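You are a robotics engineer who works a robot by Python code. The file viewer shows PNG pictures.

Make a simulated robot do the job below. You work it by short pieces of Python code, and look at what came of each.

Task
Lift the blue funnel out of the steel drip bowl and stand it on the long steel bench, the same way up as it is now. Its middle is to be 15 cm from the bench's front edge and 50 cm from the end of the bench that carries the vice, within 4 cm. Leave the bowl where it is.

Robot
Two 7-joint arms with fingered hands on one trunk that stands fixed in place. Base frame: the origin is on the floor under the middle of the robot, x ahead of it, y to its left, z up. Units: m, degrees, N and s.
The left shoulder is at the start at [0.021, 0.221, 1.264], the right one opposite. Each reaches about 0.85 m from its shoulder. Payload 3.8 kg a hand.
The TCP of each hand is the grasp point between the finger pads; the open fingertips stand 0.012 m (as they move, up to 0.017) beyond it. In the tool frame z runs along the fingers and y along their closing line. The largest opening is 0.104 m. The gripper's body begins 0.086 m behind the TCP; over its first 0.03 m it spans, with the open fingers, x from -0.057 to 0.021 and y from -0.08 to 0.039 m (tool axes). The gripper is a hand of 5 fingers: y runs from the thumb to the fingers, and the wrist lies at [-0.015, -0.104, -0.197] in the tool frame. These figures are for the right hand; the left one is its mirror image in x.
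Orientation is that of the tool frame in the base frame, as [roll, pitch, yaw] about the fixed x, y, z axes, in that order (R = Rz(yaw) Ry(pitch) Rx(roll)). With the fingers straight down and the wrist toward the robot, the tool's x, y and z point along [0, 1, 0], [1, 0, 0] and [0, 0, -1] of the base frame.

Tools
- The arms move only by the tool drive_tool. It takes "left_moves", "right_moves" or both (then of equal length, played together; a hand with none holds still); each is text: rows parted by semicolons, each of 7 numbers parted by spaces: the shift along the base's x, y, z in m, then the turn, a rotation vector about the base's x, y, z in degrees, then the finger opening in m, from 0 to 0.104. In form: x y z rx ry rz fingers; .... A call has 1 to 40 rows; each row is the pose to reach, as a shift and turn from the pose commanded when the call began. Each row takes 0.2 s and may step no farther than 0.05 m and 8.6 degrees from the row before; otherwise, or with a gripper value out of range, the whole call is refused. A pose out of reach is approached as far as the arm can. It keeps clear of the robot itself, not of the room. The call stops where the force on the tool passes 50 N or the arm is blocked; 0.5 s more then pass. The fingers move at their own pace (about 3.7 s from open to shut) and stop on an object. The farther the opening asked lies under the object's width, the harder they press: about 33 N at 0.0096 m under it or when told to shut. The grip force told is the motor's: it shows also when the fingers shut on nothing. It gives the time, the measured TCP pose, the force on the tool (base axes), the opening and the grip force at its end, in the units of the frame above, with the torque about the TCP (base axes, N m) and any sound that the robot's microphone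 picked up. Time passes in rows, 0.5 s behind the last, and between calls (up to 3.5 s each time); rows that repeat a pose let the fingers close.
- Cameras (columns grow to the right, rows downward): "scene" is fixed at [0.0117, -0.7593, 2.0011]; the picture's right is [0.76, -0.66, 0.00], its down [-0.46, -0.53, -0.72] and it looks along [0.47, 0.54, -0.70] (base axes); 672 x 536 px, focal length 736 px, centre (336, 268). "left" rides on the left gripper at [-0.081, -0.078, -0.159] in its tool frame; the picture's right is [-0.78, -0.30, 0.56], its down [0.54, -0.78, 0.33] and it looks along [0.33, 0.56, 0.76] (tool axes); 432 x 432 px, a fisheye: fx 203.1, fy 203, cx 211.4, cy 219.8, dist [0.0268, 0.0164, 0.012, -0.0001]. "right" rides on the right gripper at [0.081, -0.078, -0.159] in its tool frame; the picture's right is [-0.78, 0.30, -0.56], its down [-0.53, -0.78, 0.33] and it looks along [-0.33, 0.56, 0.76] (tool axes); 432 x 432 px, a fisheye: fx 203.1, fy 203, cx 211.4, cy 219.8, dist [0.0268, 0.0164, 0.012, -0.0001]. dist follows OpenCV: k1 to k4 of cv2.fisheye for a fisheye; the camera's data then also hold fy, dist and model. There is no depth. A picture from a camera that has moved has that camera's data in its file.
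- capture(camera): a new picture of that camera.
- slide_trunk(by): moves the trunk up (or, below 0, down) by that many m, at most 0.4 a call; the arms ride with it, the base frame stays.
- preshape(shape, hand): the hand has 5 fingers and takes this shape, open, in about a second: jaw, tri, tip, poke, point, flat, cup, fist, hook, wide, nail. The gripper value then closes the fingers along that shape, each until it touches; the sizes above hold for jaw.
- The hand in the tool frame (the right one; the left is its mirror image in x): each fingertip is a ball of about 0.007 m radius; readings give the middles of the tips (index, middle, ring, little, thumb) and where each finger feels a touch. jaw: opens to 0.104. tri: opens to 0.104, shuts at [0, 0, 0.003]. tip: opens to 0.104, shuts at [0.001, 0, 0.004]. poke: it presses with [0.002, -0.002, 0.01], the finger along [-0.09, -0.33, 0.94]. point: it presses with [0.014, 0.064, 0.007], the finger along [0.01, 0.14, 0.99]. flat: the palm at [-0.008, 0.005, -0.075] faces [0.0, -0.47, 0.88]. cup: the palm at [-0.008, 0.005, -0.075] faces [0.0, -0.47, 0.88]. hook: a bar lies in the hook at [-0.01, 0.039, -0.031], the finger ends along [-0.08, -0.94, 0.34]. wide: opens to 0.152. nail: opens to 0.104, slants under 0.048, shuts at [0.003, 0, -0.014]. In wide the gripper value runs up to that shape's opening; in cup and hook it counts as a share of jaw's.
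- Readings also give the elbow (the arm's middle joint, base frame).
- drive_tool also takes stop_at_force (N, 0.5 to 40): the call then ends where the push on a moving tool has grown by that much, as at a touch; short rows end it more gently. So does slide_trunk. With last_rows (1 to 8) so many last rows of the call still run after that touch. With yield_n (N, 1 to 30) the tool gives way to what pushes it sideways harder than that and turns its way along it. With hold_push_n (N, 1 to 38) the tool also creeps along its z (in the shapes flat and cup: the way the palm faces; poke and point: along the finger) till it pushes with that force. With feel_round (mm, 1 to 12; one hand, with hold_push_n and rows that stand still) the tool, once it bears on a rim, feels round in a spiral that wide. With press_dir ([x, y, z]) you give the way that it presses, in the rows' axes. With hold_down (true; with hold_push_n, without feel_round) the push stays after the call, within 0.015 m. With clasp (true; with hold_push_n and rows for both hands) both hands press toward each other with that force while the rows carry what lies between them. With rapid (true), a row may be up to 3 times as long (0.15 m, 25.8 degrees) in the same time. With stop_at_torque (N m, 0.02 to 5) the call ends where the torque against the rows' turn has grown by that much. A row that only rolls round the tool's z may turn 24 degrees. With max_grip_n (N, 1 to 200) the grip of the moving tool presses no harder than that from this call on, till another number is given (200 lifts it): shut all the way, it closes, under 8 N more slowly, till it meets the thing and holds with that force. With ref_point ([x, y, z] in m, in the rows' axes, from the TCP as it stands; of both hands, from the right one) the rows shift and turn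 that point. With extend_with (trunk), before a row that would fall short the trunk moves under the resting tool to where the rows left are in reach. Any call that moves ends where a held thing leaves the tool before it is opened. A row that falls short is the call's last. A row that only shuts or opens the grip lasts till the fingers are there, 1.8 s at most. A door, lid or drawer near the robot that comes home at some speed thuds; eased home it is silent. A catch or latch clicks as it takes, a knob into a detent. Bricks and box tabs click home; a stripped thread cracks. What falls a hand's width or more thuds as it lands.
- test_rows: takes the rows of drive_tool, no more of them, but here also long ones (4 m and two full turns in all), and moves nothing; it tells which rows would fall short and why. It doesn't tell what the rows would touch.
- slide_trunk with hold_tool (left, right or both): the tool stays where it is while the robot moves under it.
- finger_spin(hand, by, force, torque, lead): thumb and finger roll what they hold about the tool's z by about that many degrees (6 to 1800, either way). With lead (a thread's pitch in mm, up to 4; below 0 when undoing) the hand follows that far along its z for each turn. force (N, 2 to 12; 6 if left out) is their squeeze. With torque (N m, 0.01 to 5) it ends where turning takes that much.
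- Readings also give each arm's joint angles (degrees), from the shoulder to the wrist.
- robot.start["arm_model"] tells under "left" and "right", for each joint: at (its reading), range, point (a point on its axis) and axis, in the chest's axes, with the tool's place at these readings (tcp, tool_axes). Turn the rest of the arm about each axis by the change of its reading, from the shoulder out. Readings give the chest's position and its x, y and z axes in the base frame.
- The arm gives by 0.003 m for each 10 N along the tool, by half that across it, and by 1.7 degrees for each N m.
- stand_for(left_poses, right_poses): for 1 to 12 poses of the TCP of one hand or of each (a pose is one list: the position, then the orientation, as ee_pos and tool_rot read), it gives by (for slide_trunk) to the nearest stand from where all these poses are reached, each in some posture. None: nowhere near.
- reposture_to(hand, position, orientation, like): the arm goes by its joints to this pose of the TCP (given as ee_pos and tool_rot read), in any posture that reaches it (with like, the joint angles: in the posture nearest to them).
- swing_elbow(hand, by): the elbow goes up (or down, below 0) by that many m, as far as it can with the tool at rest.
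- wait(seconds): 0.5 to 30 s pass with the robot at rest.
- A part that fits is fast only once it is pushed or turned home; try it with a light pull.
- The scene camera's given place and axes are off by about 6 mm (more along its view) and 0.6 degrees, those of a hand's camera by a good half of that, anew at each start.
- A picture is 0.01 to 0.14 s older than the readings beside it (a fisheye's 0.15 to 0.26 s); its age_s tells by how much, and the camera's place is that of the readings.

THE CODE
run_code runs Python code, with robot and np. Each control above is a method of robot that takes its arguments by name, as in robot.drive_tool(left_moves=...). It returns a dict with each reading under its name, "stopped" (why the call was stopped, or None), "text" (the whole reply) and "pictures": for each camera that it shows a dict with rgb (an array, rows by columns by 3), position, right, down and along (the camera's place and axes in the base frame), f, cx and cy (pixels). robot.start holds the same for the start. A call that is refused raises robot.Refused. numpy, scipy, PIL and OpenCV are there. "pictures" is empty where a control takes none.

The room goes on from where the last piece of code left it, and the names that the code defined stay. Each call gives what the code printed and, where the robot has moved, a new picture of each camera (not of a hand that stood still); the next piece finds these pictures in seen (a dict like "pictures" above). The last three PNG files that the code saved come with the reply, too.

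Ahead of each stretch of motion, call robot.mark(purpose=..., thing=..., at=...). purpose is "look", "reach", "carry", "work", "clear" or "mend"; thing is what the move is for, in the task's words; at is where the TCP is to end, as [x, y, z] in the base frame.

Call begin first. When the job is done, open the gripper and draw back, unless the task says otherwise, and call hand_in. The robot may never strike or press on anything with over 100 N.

Request:
begin()

```text
The code runs in /workdir/runs/start0.
clock: 0.0
left_ee_pos: [0.5726, 0.0553, 1.3265]
left_tool_rot: [-179.9, 0.0, 89.9]
left_wrist_force: [-0.5, 0.0, -0.2]
left_ft_torque: [0.01, -0.02, 0.02]
left_grip_width: 0.1034
left_gripper_force: 0.1
left_shape: jaw
left_fingertips: [[-0.0061, 0.0578, 0.0032], [0.0114, 0.0591, 0.0037], [0.0277, 0.0599, -0.0001], [0.0434, 0.0567, -0.019], [-0.0004, -0.0589, 0.0019]]
left_joint angles: [102.6, 16.2, -57.8, 71.2, 57.4, -102.2, 44.1]
left_elbow: [0.302, 0.2772, 1.3314]
right_ee_pos: [0.3083, -0.3408, 1.2636]
right_tool_rot: [-180.0, 0.0, 90.0]
right_wrist_force: [0.3, -0.3, 0.1]
right_ft_torque: [0.0, 0.0, -0.04]
right_grip_width: 0.1039
right_gripper_force: 0.1
right_shape: jaw
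right_fingertips: [[0.0055, 0.0579, 0.0024], [-0.0112, 0.0585, 0.0042], [-0.028, 0.0586, 0.0004], [-0.043, 0.0568, -0.0187], [-0.0011, -0.0589, 0.0024]]
right_joint angles: [68.2, 114.4, -27.9, 133.7, 107.9, -77.9, 30.0]
right_elbow: [-0.0663, -0.4902, 1.3336]
trunk travel left (down, up): [-0.336, 0.12]
chest position: [-0.0189, -0.0013, 1.2652]
chest axes: [[0.9992, -0.0004, -0.0398], [0.0004, 1.0, 0.0001], [0.0398, -0.0001, 0.9992]]
at 0 s; pictures: scene, right, left
```

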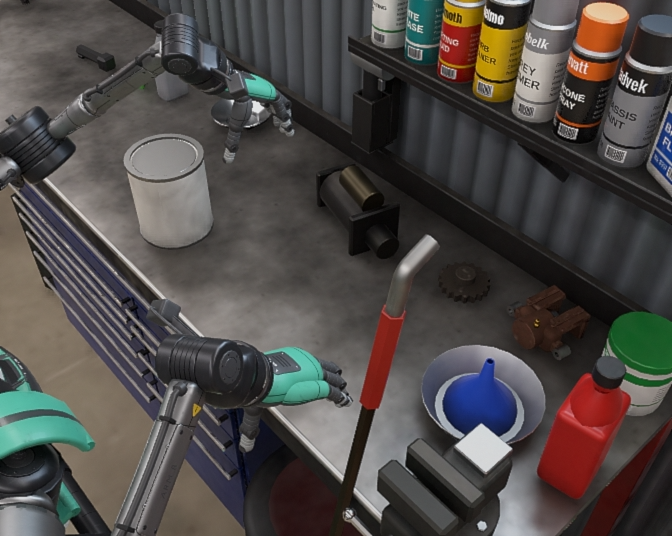

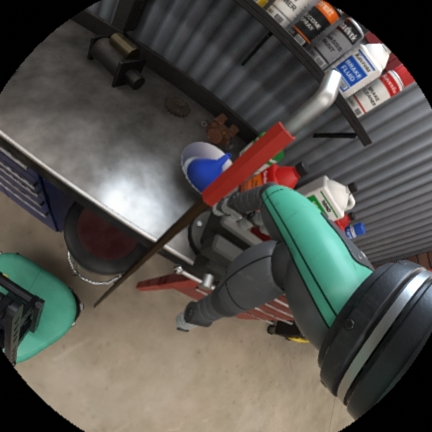

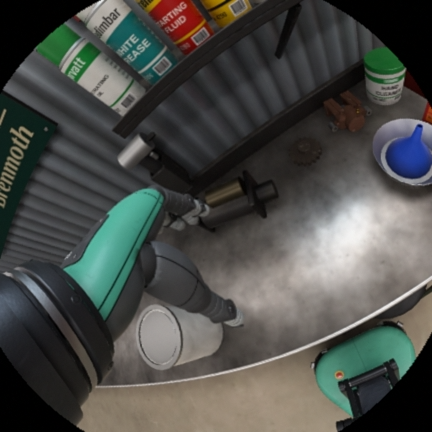

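```python
from PIL import Image
import cv2
print(robot.start.keys())
P=robot.start['pictures']
for k,v in P.items():
    print(k,{a:(b if a!='rgb' else b.shape) for a,b in v.items()})
    Image.fromarray(v['rgb']).resize((v['rgb'].shape[1]*(2 if k=='scene' else 3),v['rgb'].shape[0]*(2 if k=='scene' else 3)),Image.LANCZOS).save(f'{k}0.png')
print(robot.start['arm_model'])
```

```text
dict_keys(['stopped', 'text', 'clock', 'left_ee_pos', 'left_tool_rot', 'left_wrist_force', 'left_ft_torque', 'left_grip_width', 'left_gripper_force', 'left_shape', 'left_fingertips', 'left_joint angles', 'left_elbow', 'right_ee_pos', 'right_tool_rot', 'right_wrist_force', 'right_ft_torque', 'right_grip_width', 'right_gripper_force', 'right_shape', 'right_fingertips', 'right_joint angles', 'right_elbow', 'trunk travel left (down, up)', 'chest position', 'chest axes', 'pictures', 'arm_model'])
scene {'position': array([ 0.0117, -0.7593,  2.0011]), 'right': array([ 0.7551, -0.6557,  0.    ]), 'down': array([-0.4579, -0.5273, -0.7158]), 'along': array([ 0.4693,  0.5404, -0.6984]), 'f': 736.3, 'cx': 336.0, 'cy': 268.0, 'age_s': 0.02, 'rgb': (536, 672, 3)}
right {'position': array([ 0.231 , -0.2587,  1.4204]), 'right': array([ 0.2959, -0.7753,  0.558 ]), 'down': array([-0.7767, -0.5354, -0.3319]), 'along': array([ 0.5561, -0.3352, -0.7606]), 'f': 203.1, 'cx': 211.4, 'cy': 219.8, 'fy': 203.0, 'dist': array([ 0.0268,  0.0164,  0.012 , -0.0001]), 'model': 'fisheye', 'age_s': 0.215, 'rgb': (432, 432, 3)}
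left {'position': array([ 0.4947, -0.0267,  1.4857]), 'right': array([-0.2967, -0.7756, -0.5571]), 'down': array([-0.7778,  0.5348, -0.3302]), 'along': array([ 0.5541,  0.3353, -0.762 ]), 'f': 203.1, 'cx': 211.4, 'cy': 219.8, 'fy': 203.0, 'dist': array([ 0.0268,  0.0164,  0.012 , -0.0001]), 'model': 'fisheye', 'age_s': 0.234, 'rgb': (432, 432, 3)}
{'left': {'at': [102.59, 16.15, -57.83, 71.21, 57.36, -102.2, 44.1], 'range': [[-66.0, 170.0], [-23.0, 147.0], [-147.0, 147.0], [2.0, 144.0], [-164.0, 164.0], [-115.0, 115.0], [-172.0, 172.0]], 'point': [[0.0398, 0.1522, 0.0002], [0.0398, 0.2212, 0.0002], [0.1219, 0.2456, 0.0186], [0.3169, 0.2784, 0.0783], [0.385, 0.2226, 0.1425], [0.4764, 0.0709, 0.2782], [0.5112, 0.0709, 0.2356]], 'axis': [[0.0, -1.0, 0.0001], [-0.2181, 0.0001, 0.9759], [-0.9374, -0.2782, -0.2095], [0.3292, -0.5115, -0.7938], [-0.4096, 0.6801, -0.6081], [-0.5389, -0.7182, -0.4402], [-0.6328, 0.0003, 0.7743]], 'slides': [False, False, False, False, False, False, False], 'tcp': [0.5885, 0.0558, 0.0852], 'tool_axes': [[0.0001, 1.0, -0.0003], [0.9992, -0.0001, 0.0394], [0.0394, -0.0003, -0.9992]]}, 'right': {'at': [68.17, 114.44, -27.85, 133.69, 107.85, -77.87, 29.99], 'range': [[-66.0, 170.0], [-23.0, 147.0], [-147.0, 147.0], [2.0, 144.0], [-164.0, 164.0], [-115.0, 115.0], [-172.0, 172.0]], 'point': [[0.0398, -0.152, 0.0003], [0.0398, -0.221, 0.0003], [0.0061, -0.3007, 0.0138], [-0.051, -0.4925, 0.0648], [0.0383, -0.4646, 0.1208], [0.2142, -0.3556, 0.204], [0.249, -0.3556, 0.1614]], 'axis': [[0.0, -1.0, 0.0001], [-0.3717, -0.0001, -0.9284], [-0.3842, -0.9103, 0.1539], [-0.5735, 0.3659, 0.7329], [0.7885, 0.489, 0.3729], [0.3871, -0.8659, 0.3169], [0.6329, -0.0005, -0.7742]], 'slides': [False, False, False, False, False, False, False], 'tcp': [0.3263, -0.3407, 0.011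], 'tool_axes': [[-0.0001, 1.0, -0.0007], [0.9992, 0.0002, 0.0395], [0.0395, -0.0007, -0.9992]]}}
at 0 s; pictures: scene0.png, right0.png, left0.png
```

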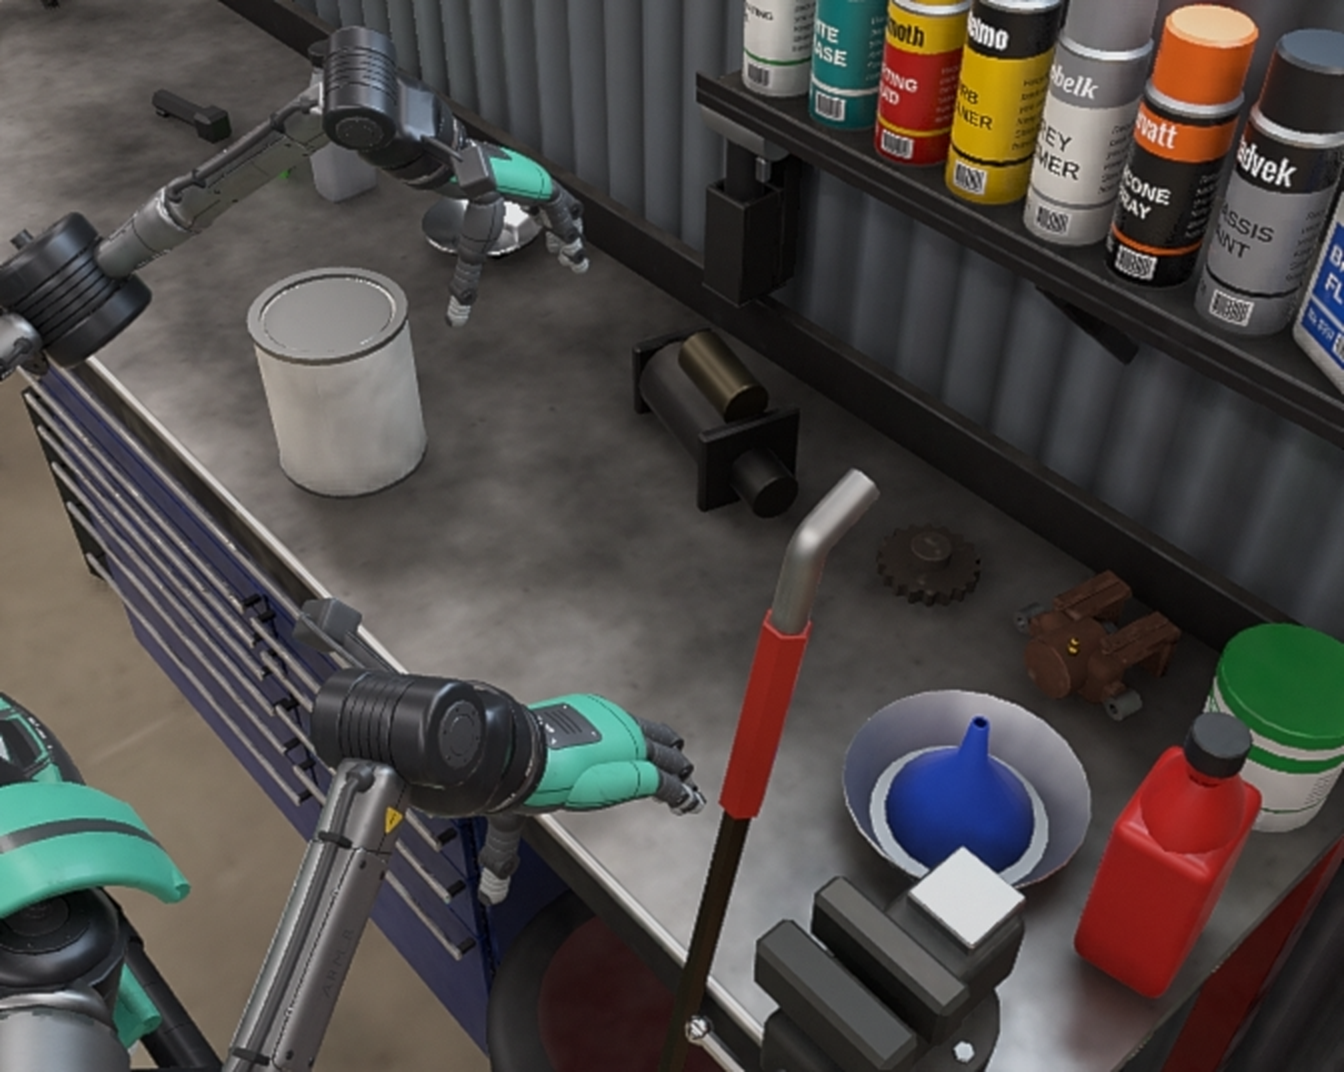

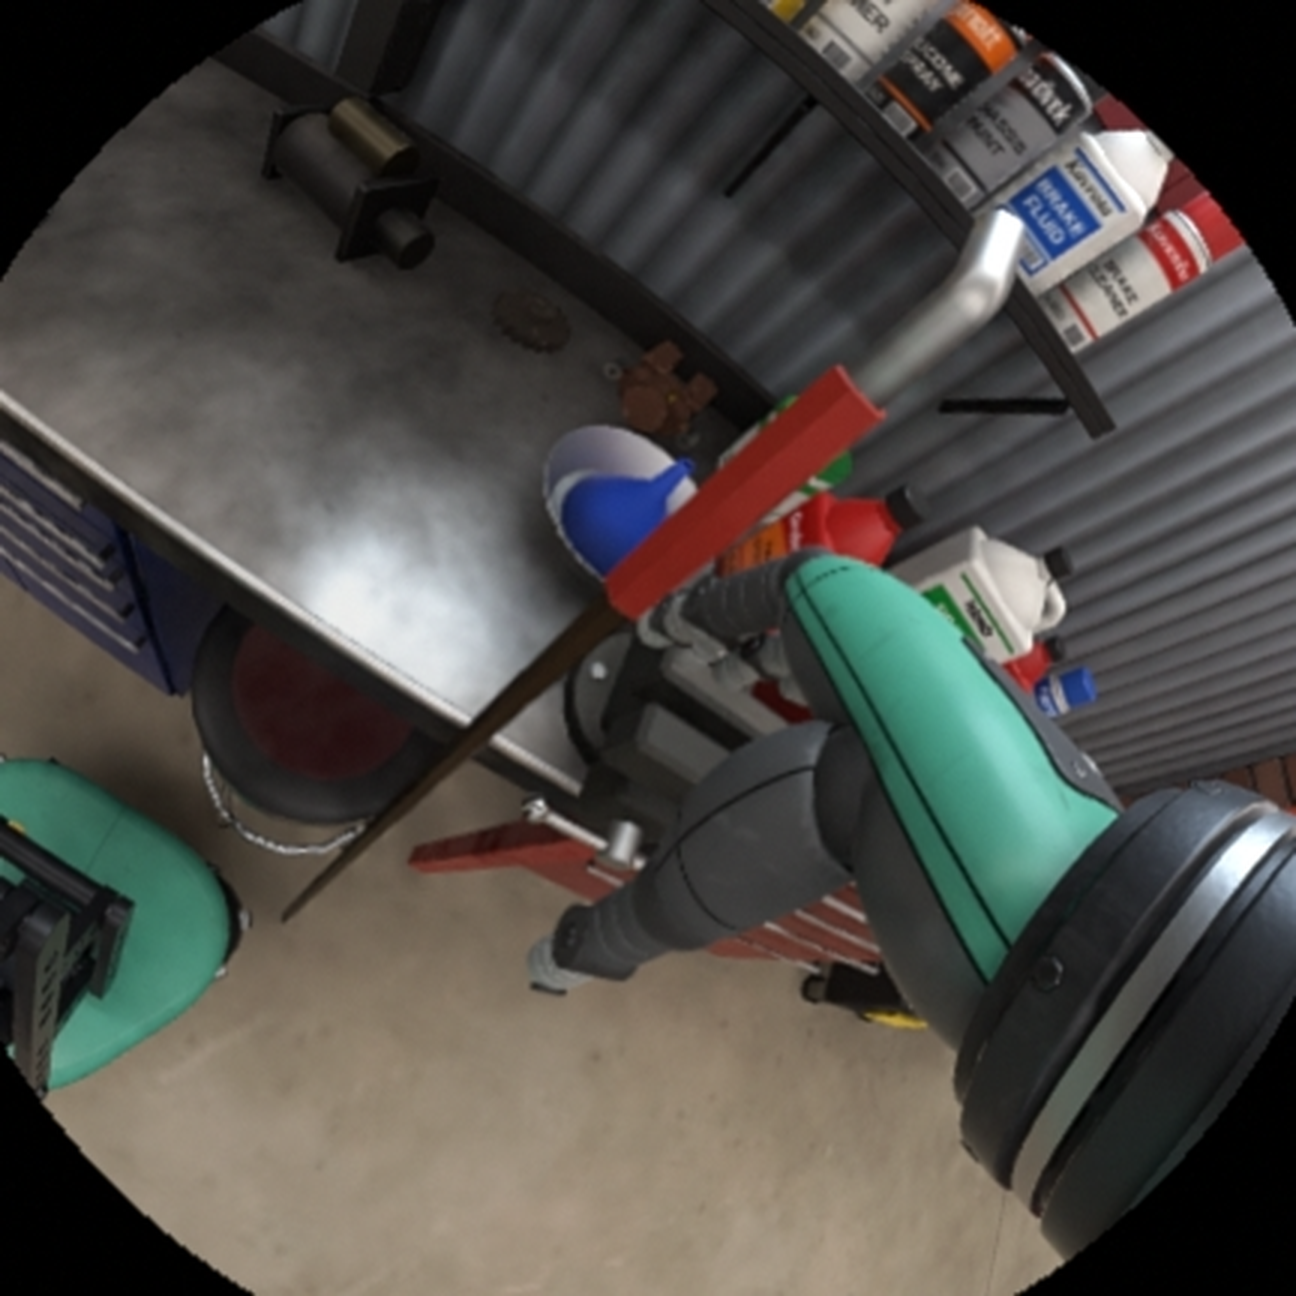

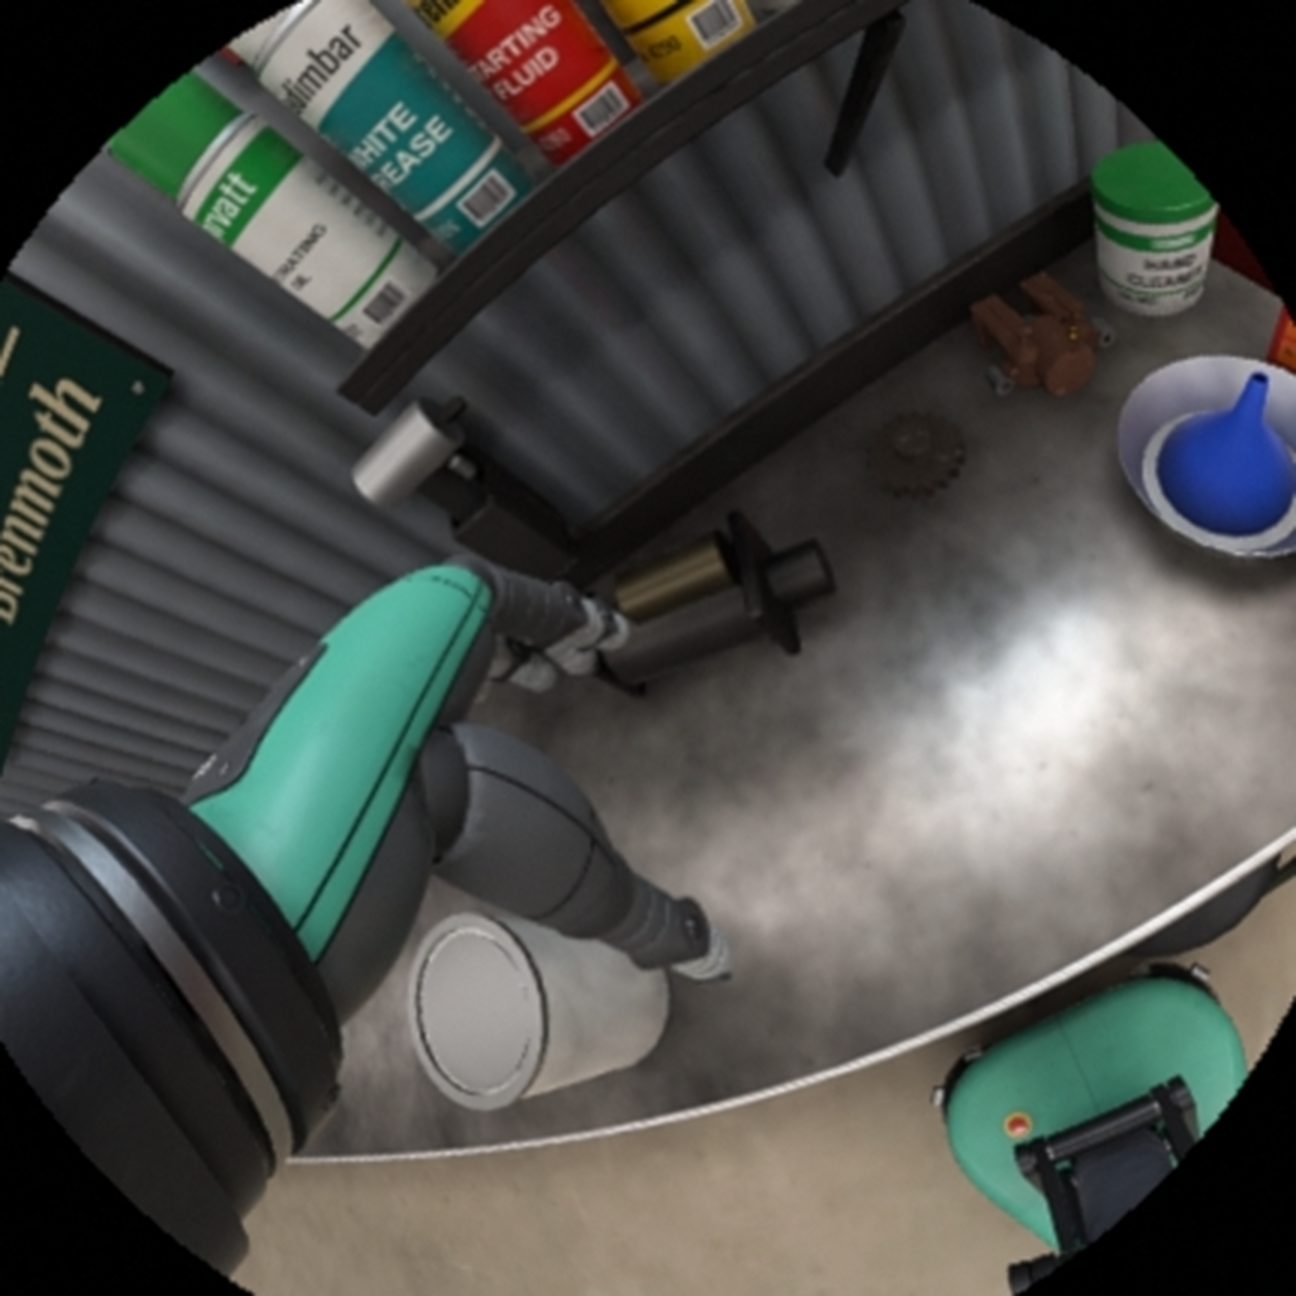

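```python
def ray(c,u,v):
    if c.get('model')=='fisheye':
        K=np.array([[c['f'],0,c['cx']],[0,c['fy'],c['cy']],[0,0,1.]])
        xd=(u-c['cx'])/c['f']; yd=(v-c['cy'])/c['fy']; td=np.hypot(xd,yd); k=c['dist']
        t=td
        for _ in range(30):
            g=t*(1+k[0]*t**2+k[1]*t**4+k[2]*t**6+k[3]*t**8)-td
            t-=g/(1+3*k[0]*t**2+5*k[1]*t**4+7*k[2]*t**6+9*k[3]*t**8)
        d=np.array([np.sin(t)*xd/max(td,1e-9),np.sin(t)*yd/max(td,1e-9),np.cos(t)])
    else:
        d=np.array([(u-c['cx'])/c['f'],(v-c['cy'])/c['f'],1.])
    w=d[0]*np.array(c['right'])+d[1]*np.array(c['down'])+d[2]*np.array(c['along'])
    return np.array(c['position']),w/np.linalg.norm(w)
def proj(c,p):
    d=np.array(p,float)-c['position']
    x,y,z=d@c['right'],d@c['down'],d@c['along']
    if c.get('model')=='fisheye':
        r=np.hypot(x,y);t=np.arctan2(r,z);k=c['dist']
        td=t*(1+k[0]*t**2+k[1]*t**4+k[2]*t**6+k[3]*t**8)
        return np.stack([c['cx']+c['f']*td*x/r,c['cy']+c['fy']*td*y/r],-1)
    return np.stack([c['cx']+c['f']*x/z,c['cy']+c['f']*y/z],-1)
def tri(*rs):
    A=np.zeros((3,3));b=np.zeros(3)
    for o,d in rs:
        M=np.eye(3)-np.outer(d,d);A+=M;b+=M@o
    p=np.linalg.solve(A,b)
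    return p.round(4),[round(float(np.linalg.norm(np.cross(p-o,d))),4) for o,d in rs]
def onz(r,z):
    o,d=r;return o+d*(z-o[2])/d[2]
S,Rr,L=P['scene'],P['right'],P['left']
def s(u,v):return ray(S,(u+.5)/2-.5,(v+.5)/2-.5)
def r_(u,v):return ray(Rr,(u+.5)/3-.5,(v+.5)/3-.5)
def l_(u,v):return ray(L,(u+.5)/3-.5,(v+.5)/3-.5)
print('spout',tri(s(980,722),r_(690,466),l_(1260,377)))
print('gear',tri(s(930,545),l_(912,438),r_(533,312)))
print('caliper nipple',tri(s(1073,643),l_(1074,331),r_(672,398)))
print('starter corner',tri(s(702,510),l_(797,653),r_(338,260)))
print('bar tip',tri(s(866,483),r_(1008,215)))
print('bar bend',tri(s(808,545),r_(972,298)))
print('grip top',tri(s(787,625),r_(860,392)))
print('grip bot',tri(s(740,810),r_(620,597)))
print('bar foot',onz(r_(285,920),0))
def crop(c,box,k,name):
    im=Image.fromarray(c['rgb']).crop(box); im=im.resize((im.width*k,im.height*k),Image.BICUBIC); im.save(name)
crop(S,(400,320,672,536),5,'a.png')
crop(L,(340,80,432,200),9,'b.png')
crop(Rr,(160,110,300,300),6,'c.png')
```

```text
spout (array([ 0.6641, -0.3762,  1.1071]), [0.0057, 0.0041, 0.0032])
gear (array([ 0.8579, -0.1648,  1.0147]), [0.0044, 0.0082, 0.0042])
caliper nipple (array([ 0.8308, -0.348 ,  1.0502]), [0.0045, 0.004, 0.0012])
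starter corner (array([0.7499, 0.0372, 0.9916]), [0.0104, 0.0066, 0.0042])
bar tip (array([ 0.5193, -0.3452,  1.4232]), [0.006, 0.006])
bar bend (array([ 0.4752, -0.3463,  1.3955]), [0.0016, 0.0016])
grip top (array([ 0.4625, -0.3465,  1.3372]), [0.003, 0.003])
grip bot (array([ 0.434 , -0.3459,  1.1741]), [0.0054, 0.0054])
bar foot [ 0.19105444 -0.34348234  0.        ]
at 0 s; pictures: a.png, b.png, c.png
```

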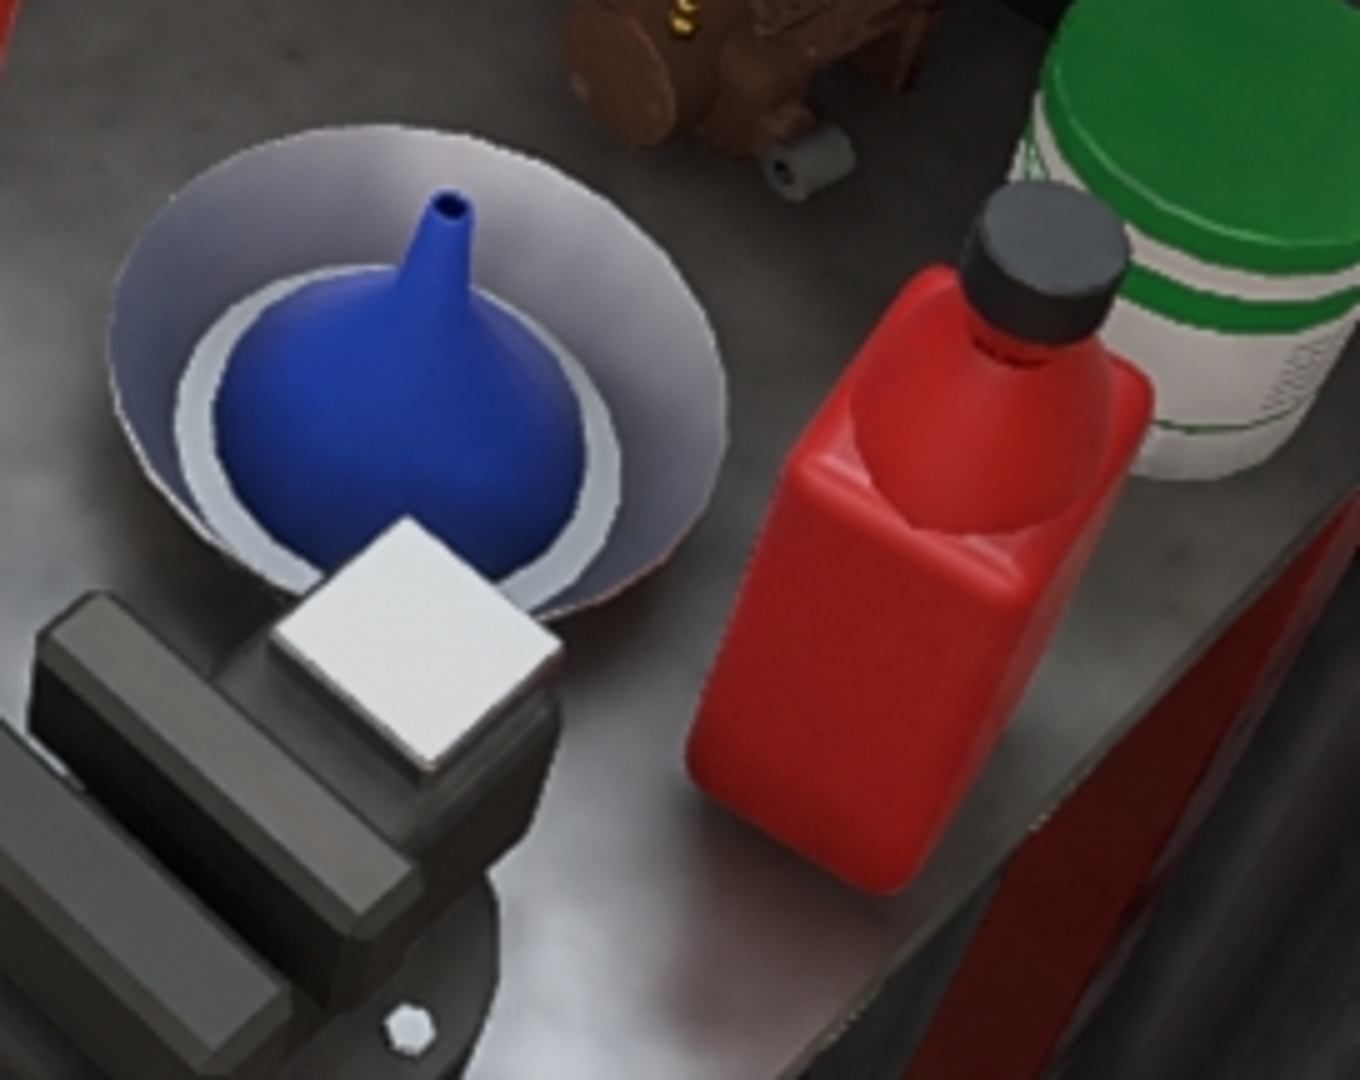

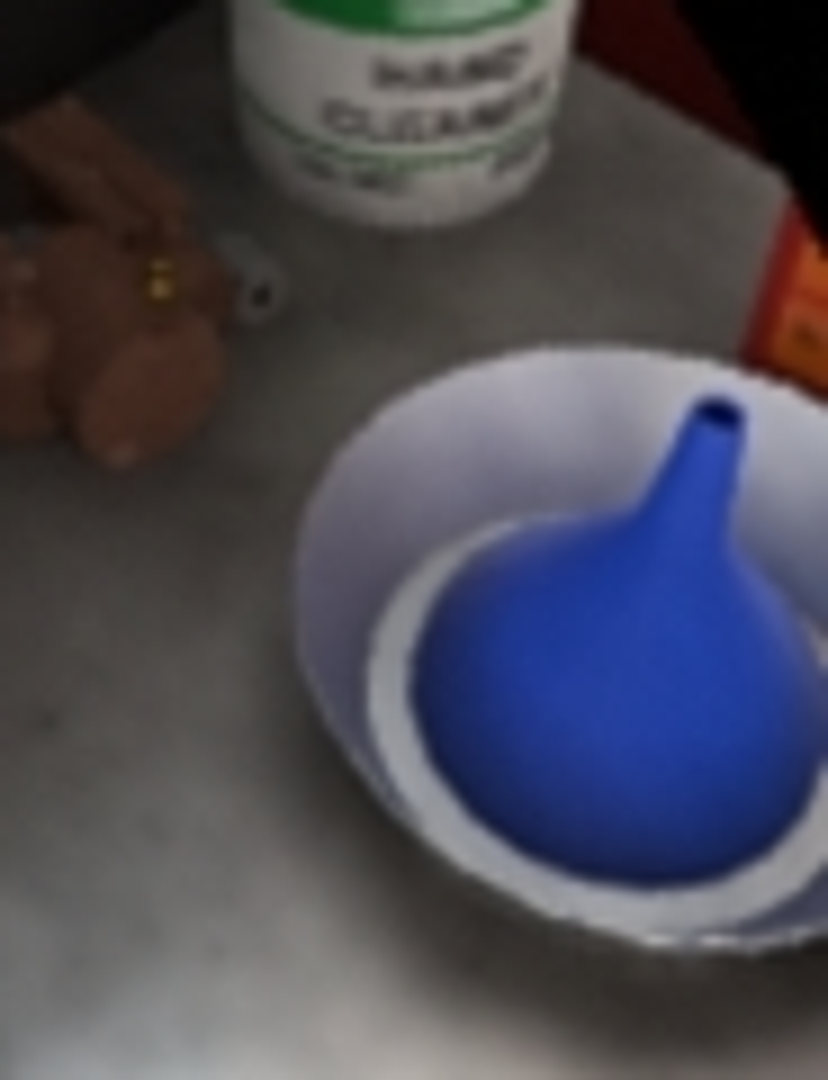

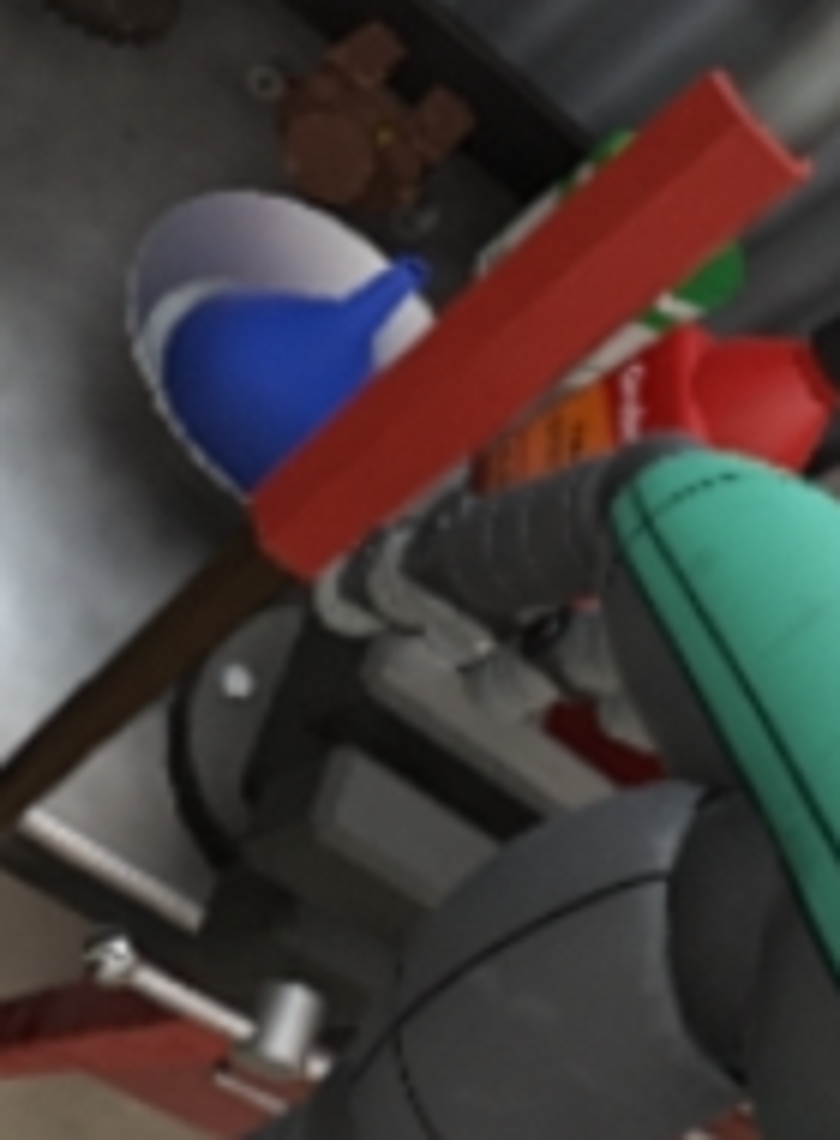

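```python
fs=[(100,372),(200,471),(300,571),(560,833),(640,911),(740,1010)]
fr=[(10,405),(150,507),(300,617),(450,712),(560,780)]
fl=[(320,1160),(500,1150),(700,1112),(900,1047),(1100,955),(1280,843)]
es=[(1335,851),(1210,974),(1116,1068)]
el=[(1218,258),(1280,298)]
for z in (0.96,0.97,0.98,0.99,1.0):
    print('z',z)
    print(' s',[onz(s(*p),z)[:2].round(3).tolist() for p in fs])
    print(' r',[onz(r_(*p),z)[:2].round(3).tolist() for p in fr])
    print(' l',[onz(l_(*p),z)[:2].round(3).tolist() for p in fl])
    print(' end s',[onz(s(*p),z)[:2].round(3).tolist() for p in es],' l',[onz(l_(*p),z)[:2].round(3).tolist() for p in el])
def ortho(c,z,x0=0.3,x1=1.05,y0=-0.75,y1=0.45,res=0.001):
    xs=np.arange(x1,x0,-res);ys=np.arange(y1,y0,-res)
    X,Y=np.meshgrid(xs,ys,indexing='ij')
    uv=proj(c,np.stack([X,Y,np.full_like(X,z)],-1)).astype(np.float32)
    im=cv2.remap(np.ascontiguousarray(c['rgb']),uv[...,0],uv[...,1],cv2.INTER_CUBIC)
    im=(255*(im/255.)**0.7).astype(np.uint8)
    for x in np.arange(np.ceil(x0*10)/10,x1,0.1):
        i=int(round((x1-x)/res));cv2.line(im,(0,i),(im.shape[1],i),(255,255,0),1);cv2.putText(im,f'{x:.1f}',(2,i-2),0,0.45,(255,255,0))
    for y in np.arange(np.ceil(y0*10)/10,y1,0.1):
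        j=int(round((y1-y)/res));cv2.line(im,(j,0),(j,im.shape[0]),(255,255,0),1);cv2.putText(im,f'{y:.1f}',(j+2,12),0,0.45,(255,255,0))
    return im
for n,c in (('a',S),('b',L),('c',Rr)): Image.fromarray(ortho(c,0.985)).save(n+'.png')
```

```text
z 0.96
 s [[0.394, 0.679], [0.398, 0.45], [0.401, 0.251], [0.406, -0.161], [0.409, -0.262], [0.412, -0.377]]
 r [[0.421, 0.141], [0.422, -0.026], [0.419, -0.183], [0.42, -0.325], [0.418, -0.436]]
 l [[0.412, 1.039], [0.41, 0.585], [0.412, 0.306], [0.413, 0.109], [0.412, -0.062], [0.412, -0.223]]
 end s [[0.882, -0.597], [0.707, -0.594], [0.59, -0.593]]  l [[0.878, -0.622], [0.791, -0.617]]
z 0.97
 s [[0.39, 0.665], [0.394, 0.438], [0.397, 0.241], [0.403, -0.167], [0.405, -0.267], [0.408, -0.381]]
 r [[0.417, 0.132], [0.418, -0.031], [0.415, -0.184], [0.416, -0.324], [0.414, -0.432]]
 l [[0.414, 1.019], [0.411, 0.574], [0.413, 0.299], [0.415, 0.106], [0.414, -0.062], [0.414, -0.219]]
 end s [[0.873, -0.598], [0.701, -0.596], [0.584, -0.595]]  l [[0.871, -0.611], [0.786, -0.605]]
z 0.98
 s [[0.386, 0.651], [0.391, 0.427], [0.394, 0.231], [0.399, -0.172], [0.402, -0.271], [0.404, -0.385]]
 r [[0.413, 0.123], [0.414, -0.036], [0.411, -0.186], [0.412, -0.322], [0.41, -0.428]]
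 l [[0.416, 0.998], [0.413, 0.562], [0.415, 0.293], [0.416, 0.104], [0.415, -0.061], [0.415, -0.215]]
 end s [[0.865, -0.6], [0.694, -0.597], [0.579, -0.596]]  l [[0.863, -0.6], [0.78, -0.594]]
z 0.99
 s [[0.383, 0.637], [0.387, 0.415], [0.39, 0.222], [0.395, -0.178], [0.398, -0.276], [0.4, -0.388]]
 r [[0.409, 0.115], [0.41, -0.041], [0.406, -0.187], [0.407, -0.321], [0.406, -0.424]]
 l [[0.417, 0.978], [0.415, 0.55], [0.416, 0.287], [0.418, 0.101], [0.417, -0.06], [0.417, -0.211]]
 end s [[0.856, -0.602], [0.687, -0.599], [0.573, -0.598]]  l [[0.856, -0.588], [0.774, -0.583]]
z 1.0
 s [[0.379, 0.623], [0.383, 0.404], [0.386, 0.212], [0.391, -0.184], [0.394, -0.281], [0.396, -0.392]]
 r [[0.405, 0.106], [0.406, -0.046], [0.402, -0.189], [0.403, -0.319], [0.402, -0.42]]
 l [[0.419, 0.958], [0.416, 0.539], [0.418, 0.28], [0.419, 0.099], [0.418, -0.06], [0.419, -0.208]]
 end s [[0.848, -0.603], [0.681, -0.601], [0.568, -0.6]]  l [[0.849, -0.577], [0.769, -0.572]]
at 0 s; pictures: a.png, b.png, c.png
```

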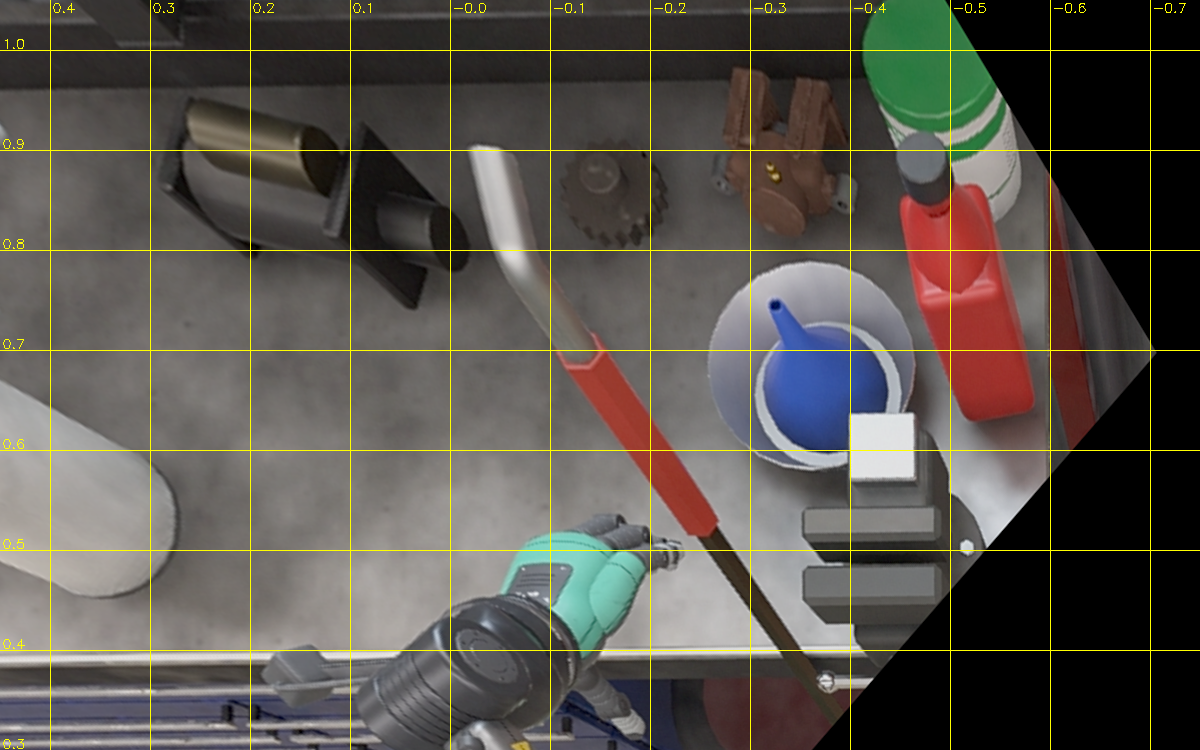

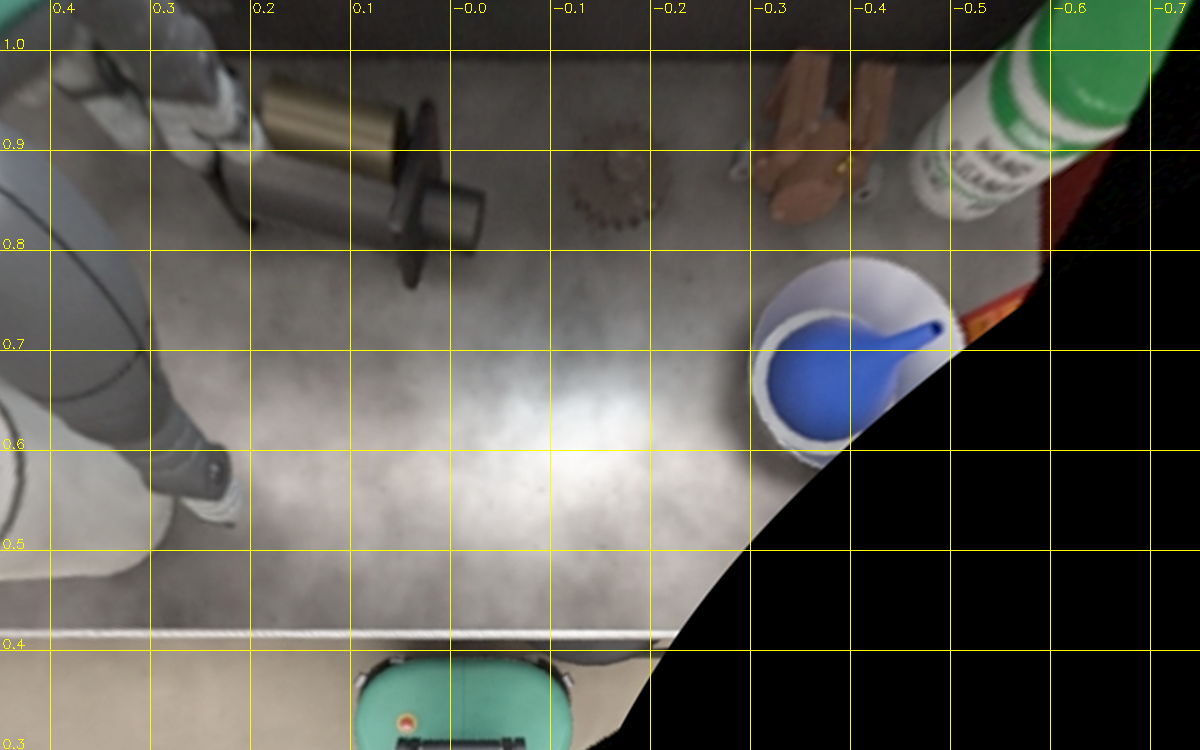

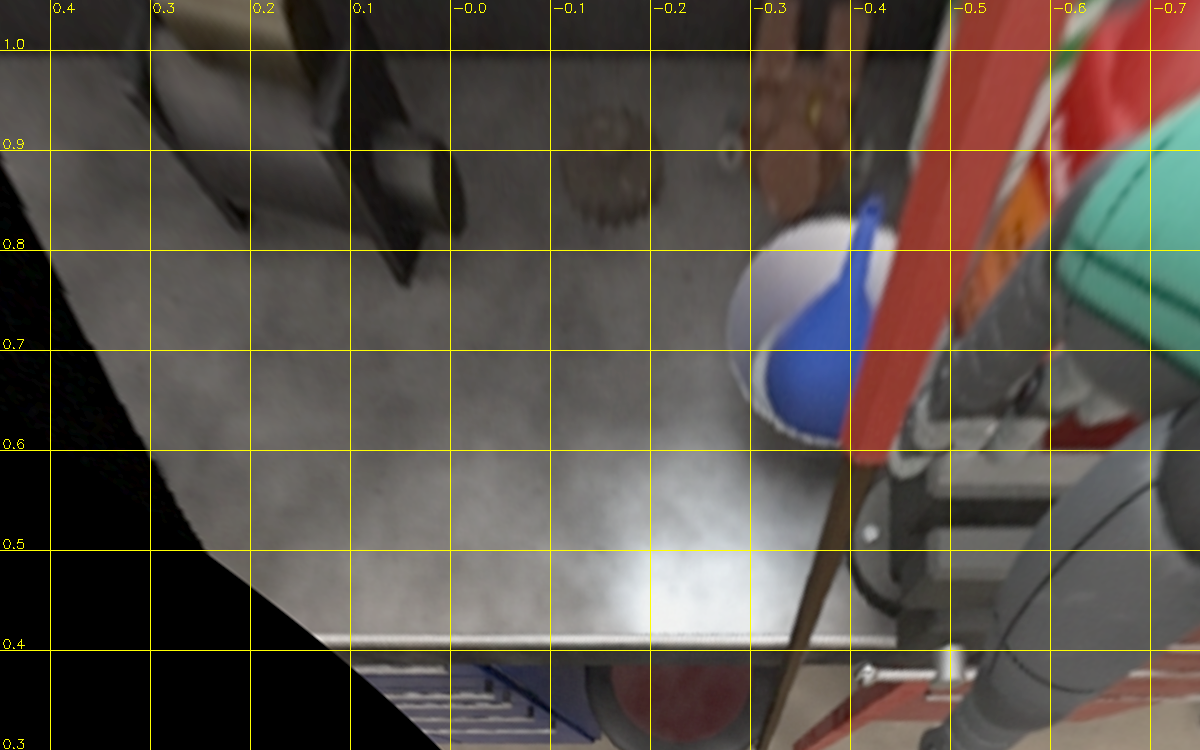

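```python
from scipy.spatial.transform import Rotation as Ro
st=robot.start
def Rof(rpy):return Ro.from_euler('xyz',rpy,degrees=True).as_matrix()
im=np.array(Image.fromarray(S['rgb']).resize((672*4,536*4),Image.BICUBIC))
for h in ('left','right'):
    Rm=Rof(st[h+'_tool_rot']);p=np.array(st[h+'_ee_pos'])
    for t in st[h+'_fingertips']:
        u=(proj(S,p+Rm@np.array(t))+.5)*4-.5
        cv2.circle(im,(int(u[0]),int(u[1])),4,(255,0,0),-1); print(h,u.round(0))
Image.fromarray(im[300:750,800:1300]).resize((1000,900)).save('a.png')
Image.fromarray(im[1400:1850,900:1500]).resize((1200,900)).save('b.png')
R0=np.array([[0,1,0],[1,0,0],[0,0,-1.]]).T
def Rg(phi,th,ps=0):
    return Ro.from_euler('z',phi,degrees=True).as_matrix()@Ro.from_euler('x',-th,degrees=True).as_matrix()@Ro.from_euler('y',-ps,degrees=True).as_matrix()@R0
def rpy(Rm):return Ro.from_matrix(Rm).as_euler('xyz',degrees=True)
G=np.array([0.668,-0.377,1.085])
for phi,th in ((0,0),(-30,0),(-60,0),(-20,35),(-30,35),(-45,25),(-30,45)):
    Rm=Rg(phi,th)
    print(phi,th,'wrist',(G+Rm@np.array([-0.015,-0.104,-0.197])).round(3),robot.stand_for(right_poses=[list(G)+list(rpy(Rm))])['text'])
for phi,th in ((-45,0),(0,60),(20,80)):
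    Rm=Rg(phi,th)
    print('left',phi,th,'wrist',(G+Rm@np.array([0.015,-0.104,-0.197])).round(3),robot.stand_for(left_poses=[list(G)+list(rpy(Rm))])['text'])
p0=np.array(st['right_ee_pos'])
def row(p,Rm,o,p0,Rs):
    return ' '.join(f'{v:.4f}' for v in list(np.array(p)-p0)+list(Ro.from_matrix(Rm@Rs.T).as_rotvec(degrees=True))+[o])
t=robot.test_rows(right_moves=';'.join([row([0.32,-0.15,1.24],Rg(0,10),0.06,p0,R0),row([0.62,-0.15,1.2],Rg(-20,30),0.06,p0,R0),row(G,Rg(-30,35),0.06,p0,R0)]))
print(t)
```

```text
left [1191.  523.]
left [1167.  505.]
left [1144.  480.]
left [1112.  427.]
left [948. 624.]
right [1312. 1538.]
right [1349. 1573.]
right [1386. 1600.]
right [1415. 1597.]
right [1021. 1766.]
0 0 wrist [ 0.564 -0.392  1.282] by: -0.1
-30 0 wrist [ 0.57  -0.338  1.282] by: -0.1
-60 0 wrist [ 0.603 -0.294  1.282] by: -0.1
-20 35 wrist [ 0.605 -0.247  1.255] by: -0.2
-30 35 wrist [ 0.628 -0.238  1.255] by: -0.2
-45 25 wrist [ 0.644 -0.254  1.27 ] by: None
-30 45 wrist [ 0.642 -0.214  1.235] by: -0.2
left -45 0 wrist [ 0.605 -0.293  1.282] by: None
left 0 60 wrist [ 0.564 -0.199  1.171] by: None
left 20 80 wrist [ 0.503 -0.228  1.104] by: None
{'stopped': None, 'text': 'every row is in reach\nright fingertips at the last pose, as now bent (base frame): [[0.72, -0.403, 1.079], [0.713, -0.416, 1.088], [0.708, -0.426, 1.101], [0.705, -0.427, 1.125], [0.616, -0.349, 1.083]]', 'every row is in reach': '', 'right fingertips at the last pose, as now bent (base frame)': [[0.72, -0.403, 1.079], [0.713, -0.416, 1.088], [0.708, -0.426, 1.101], [0.705, -0.427, 1.125], [0.616, -0.349, 1.083]], 'pictures': {}}
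at 0 s; pictures: scene, a.png, b.png
```

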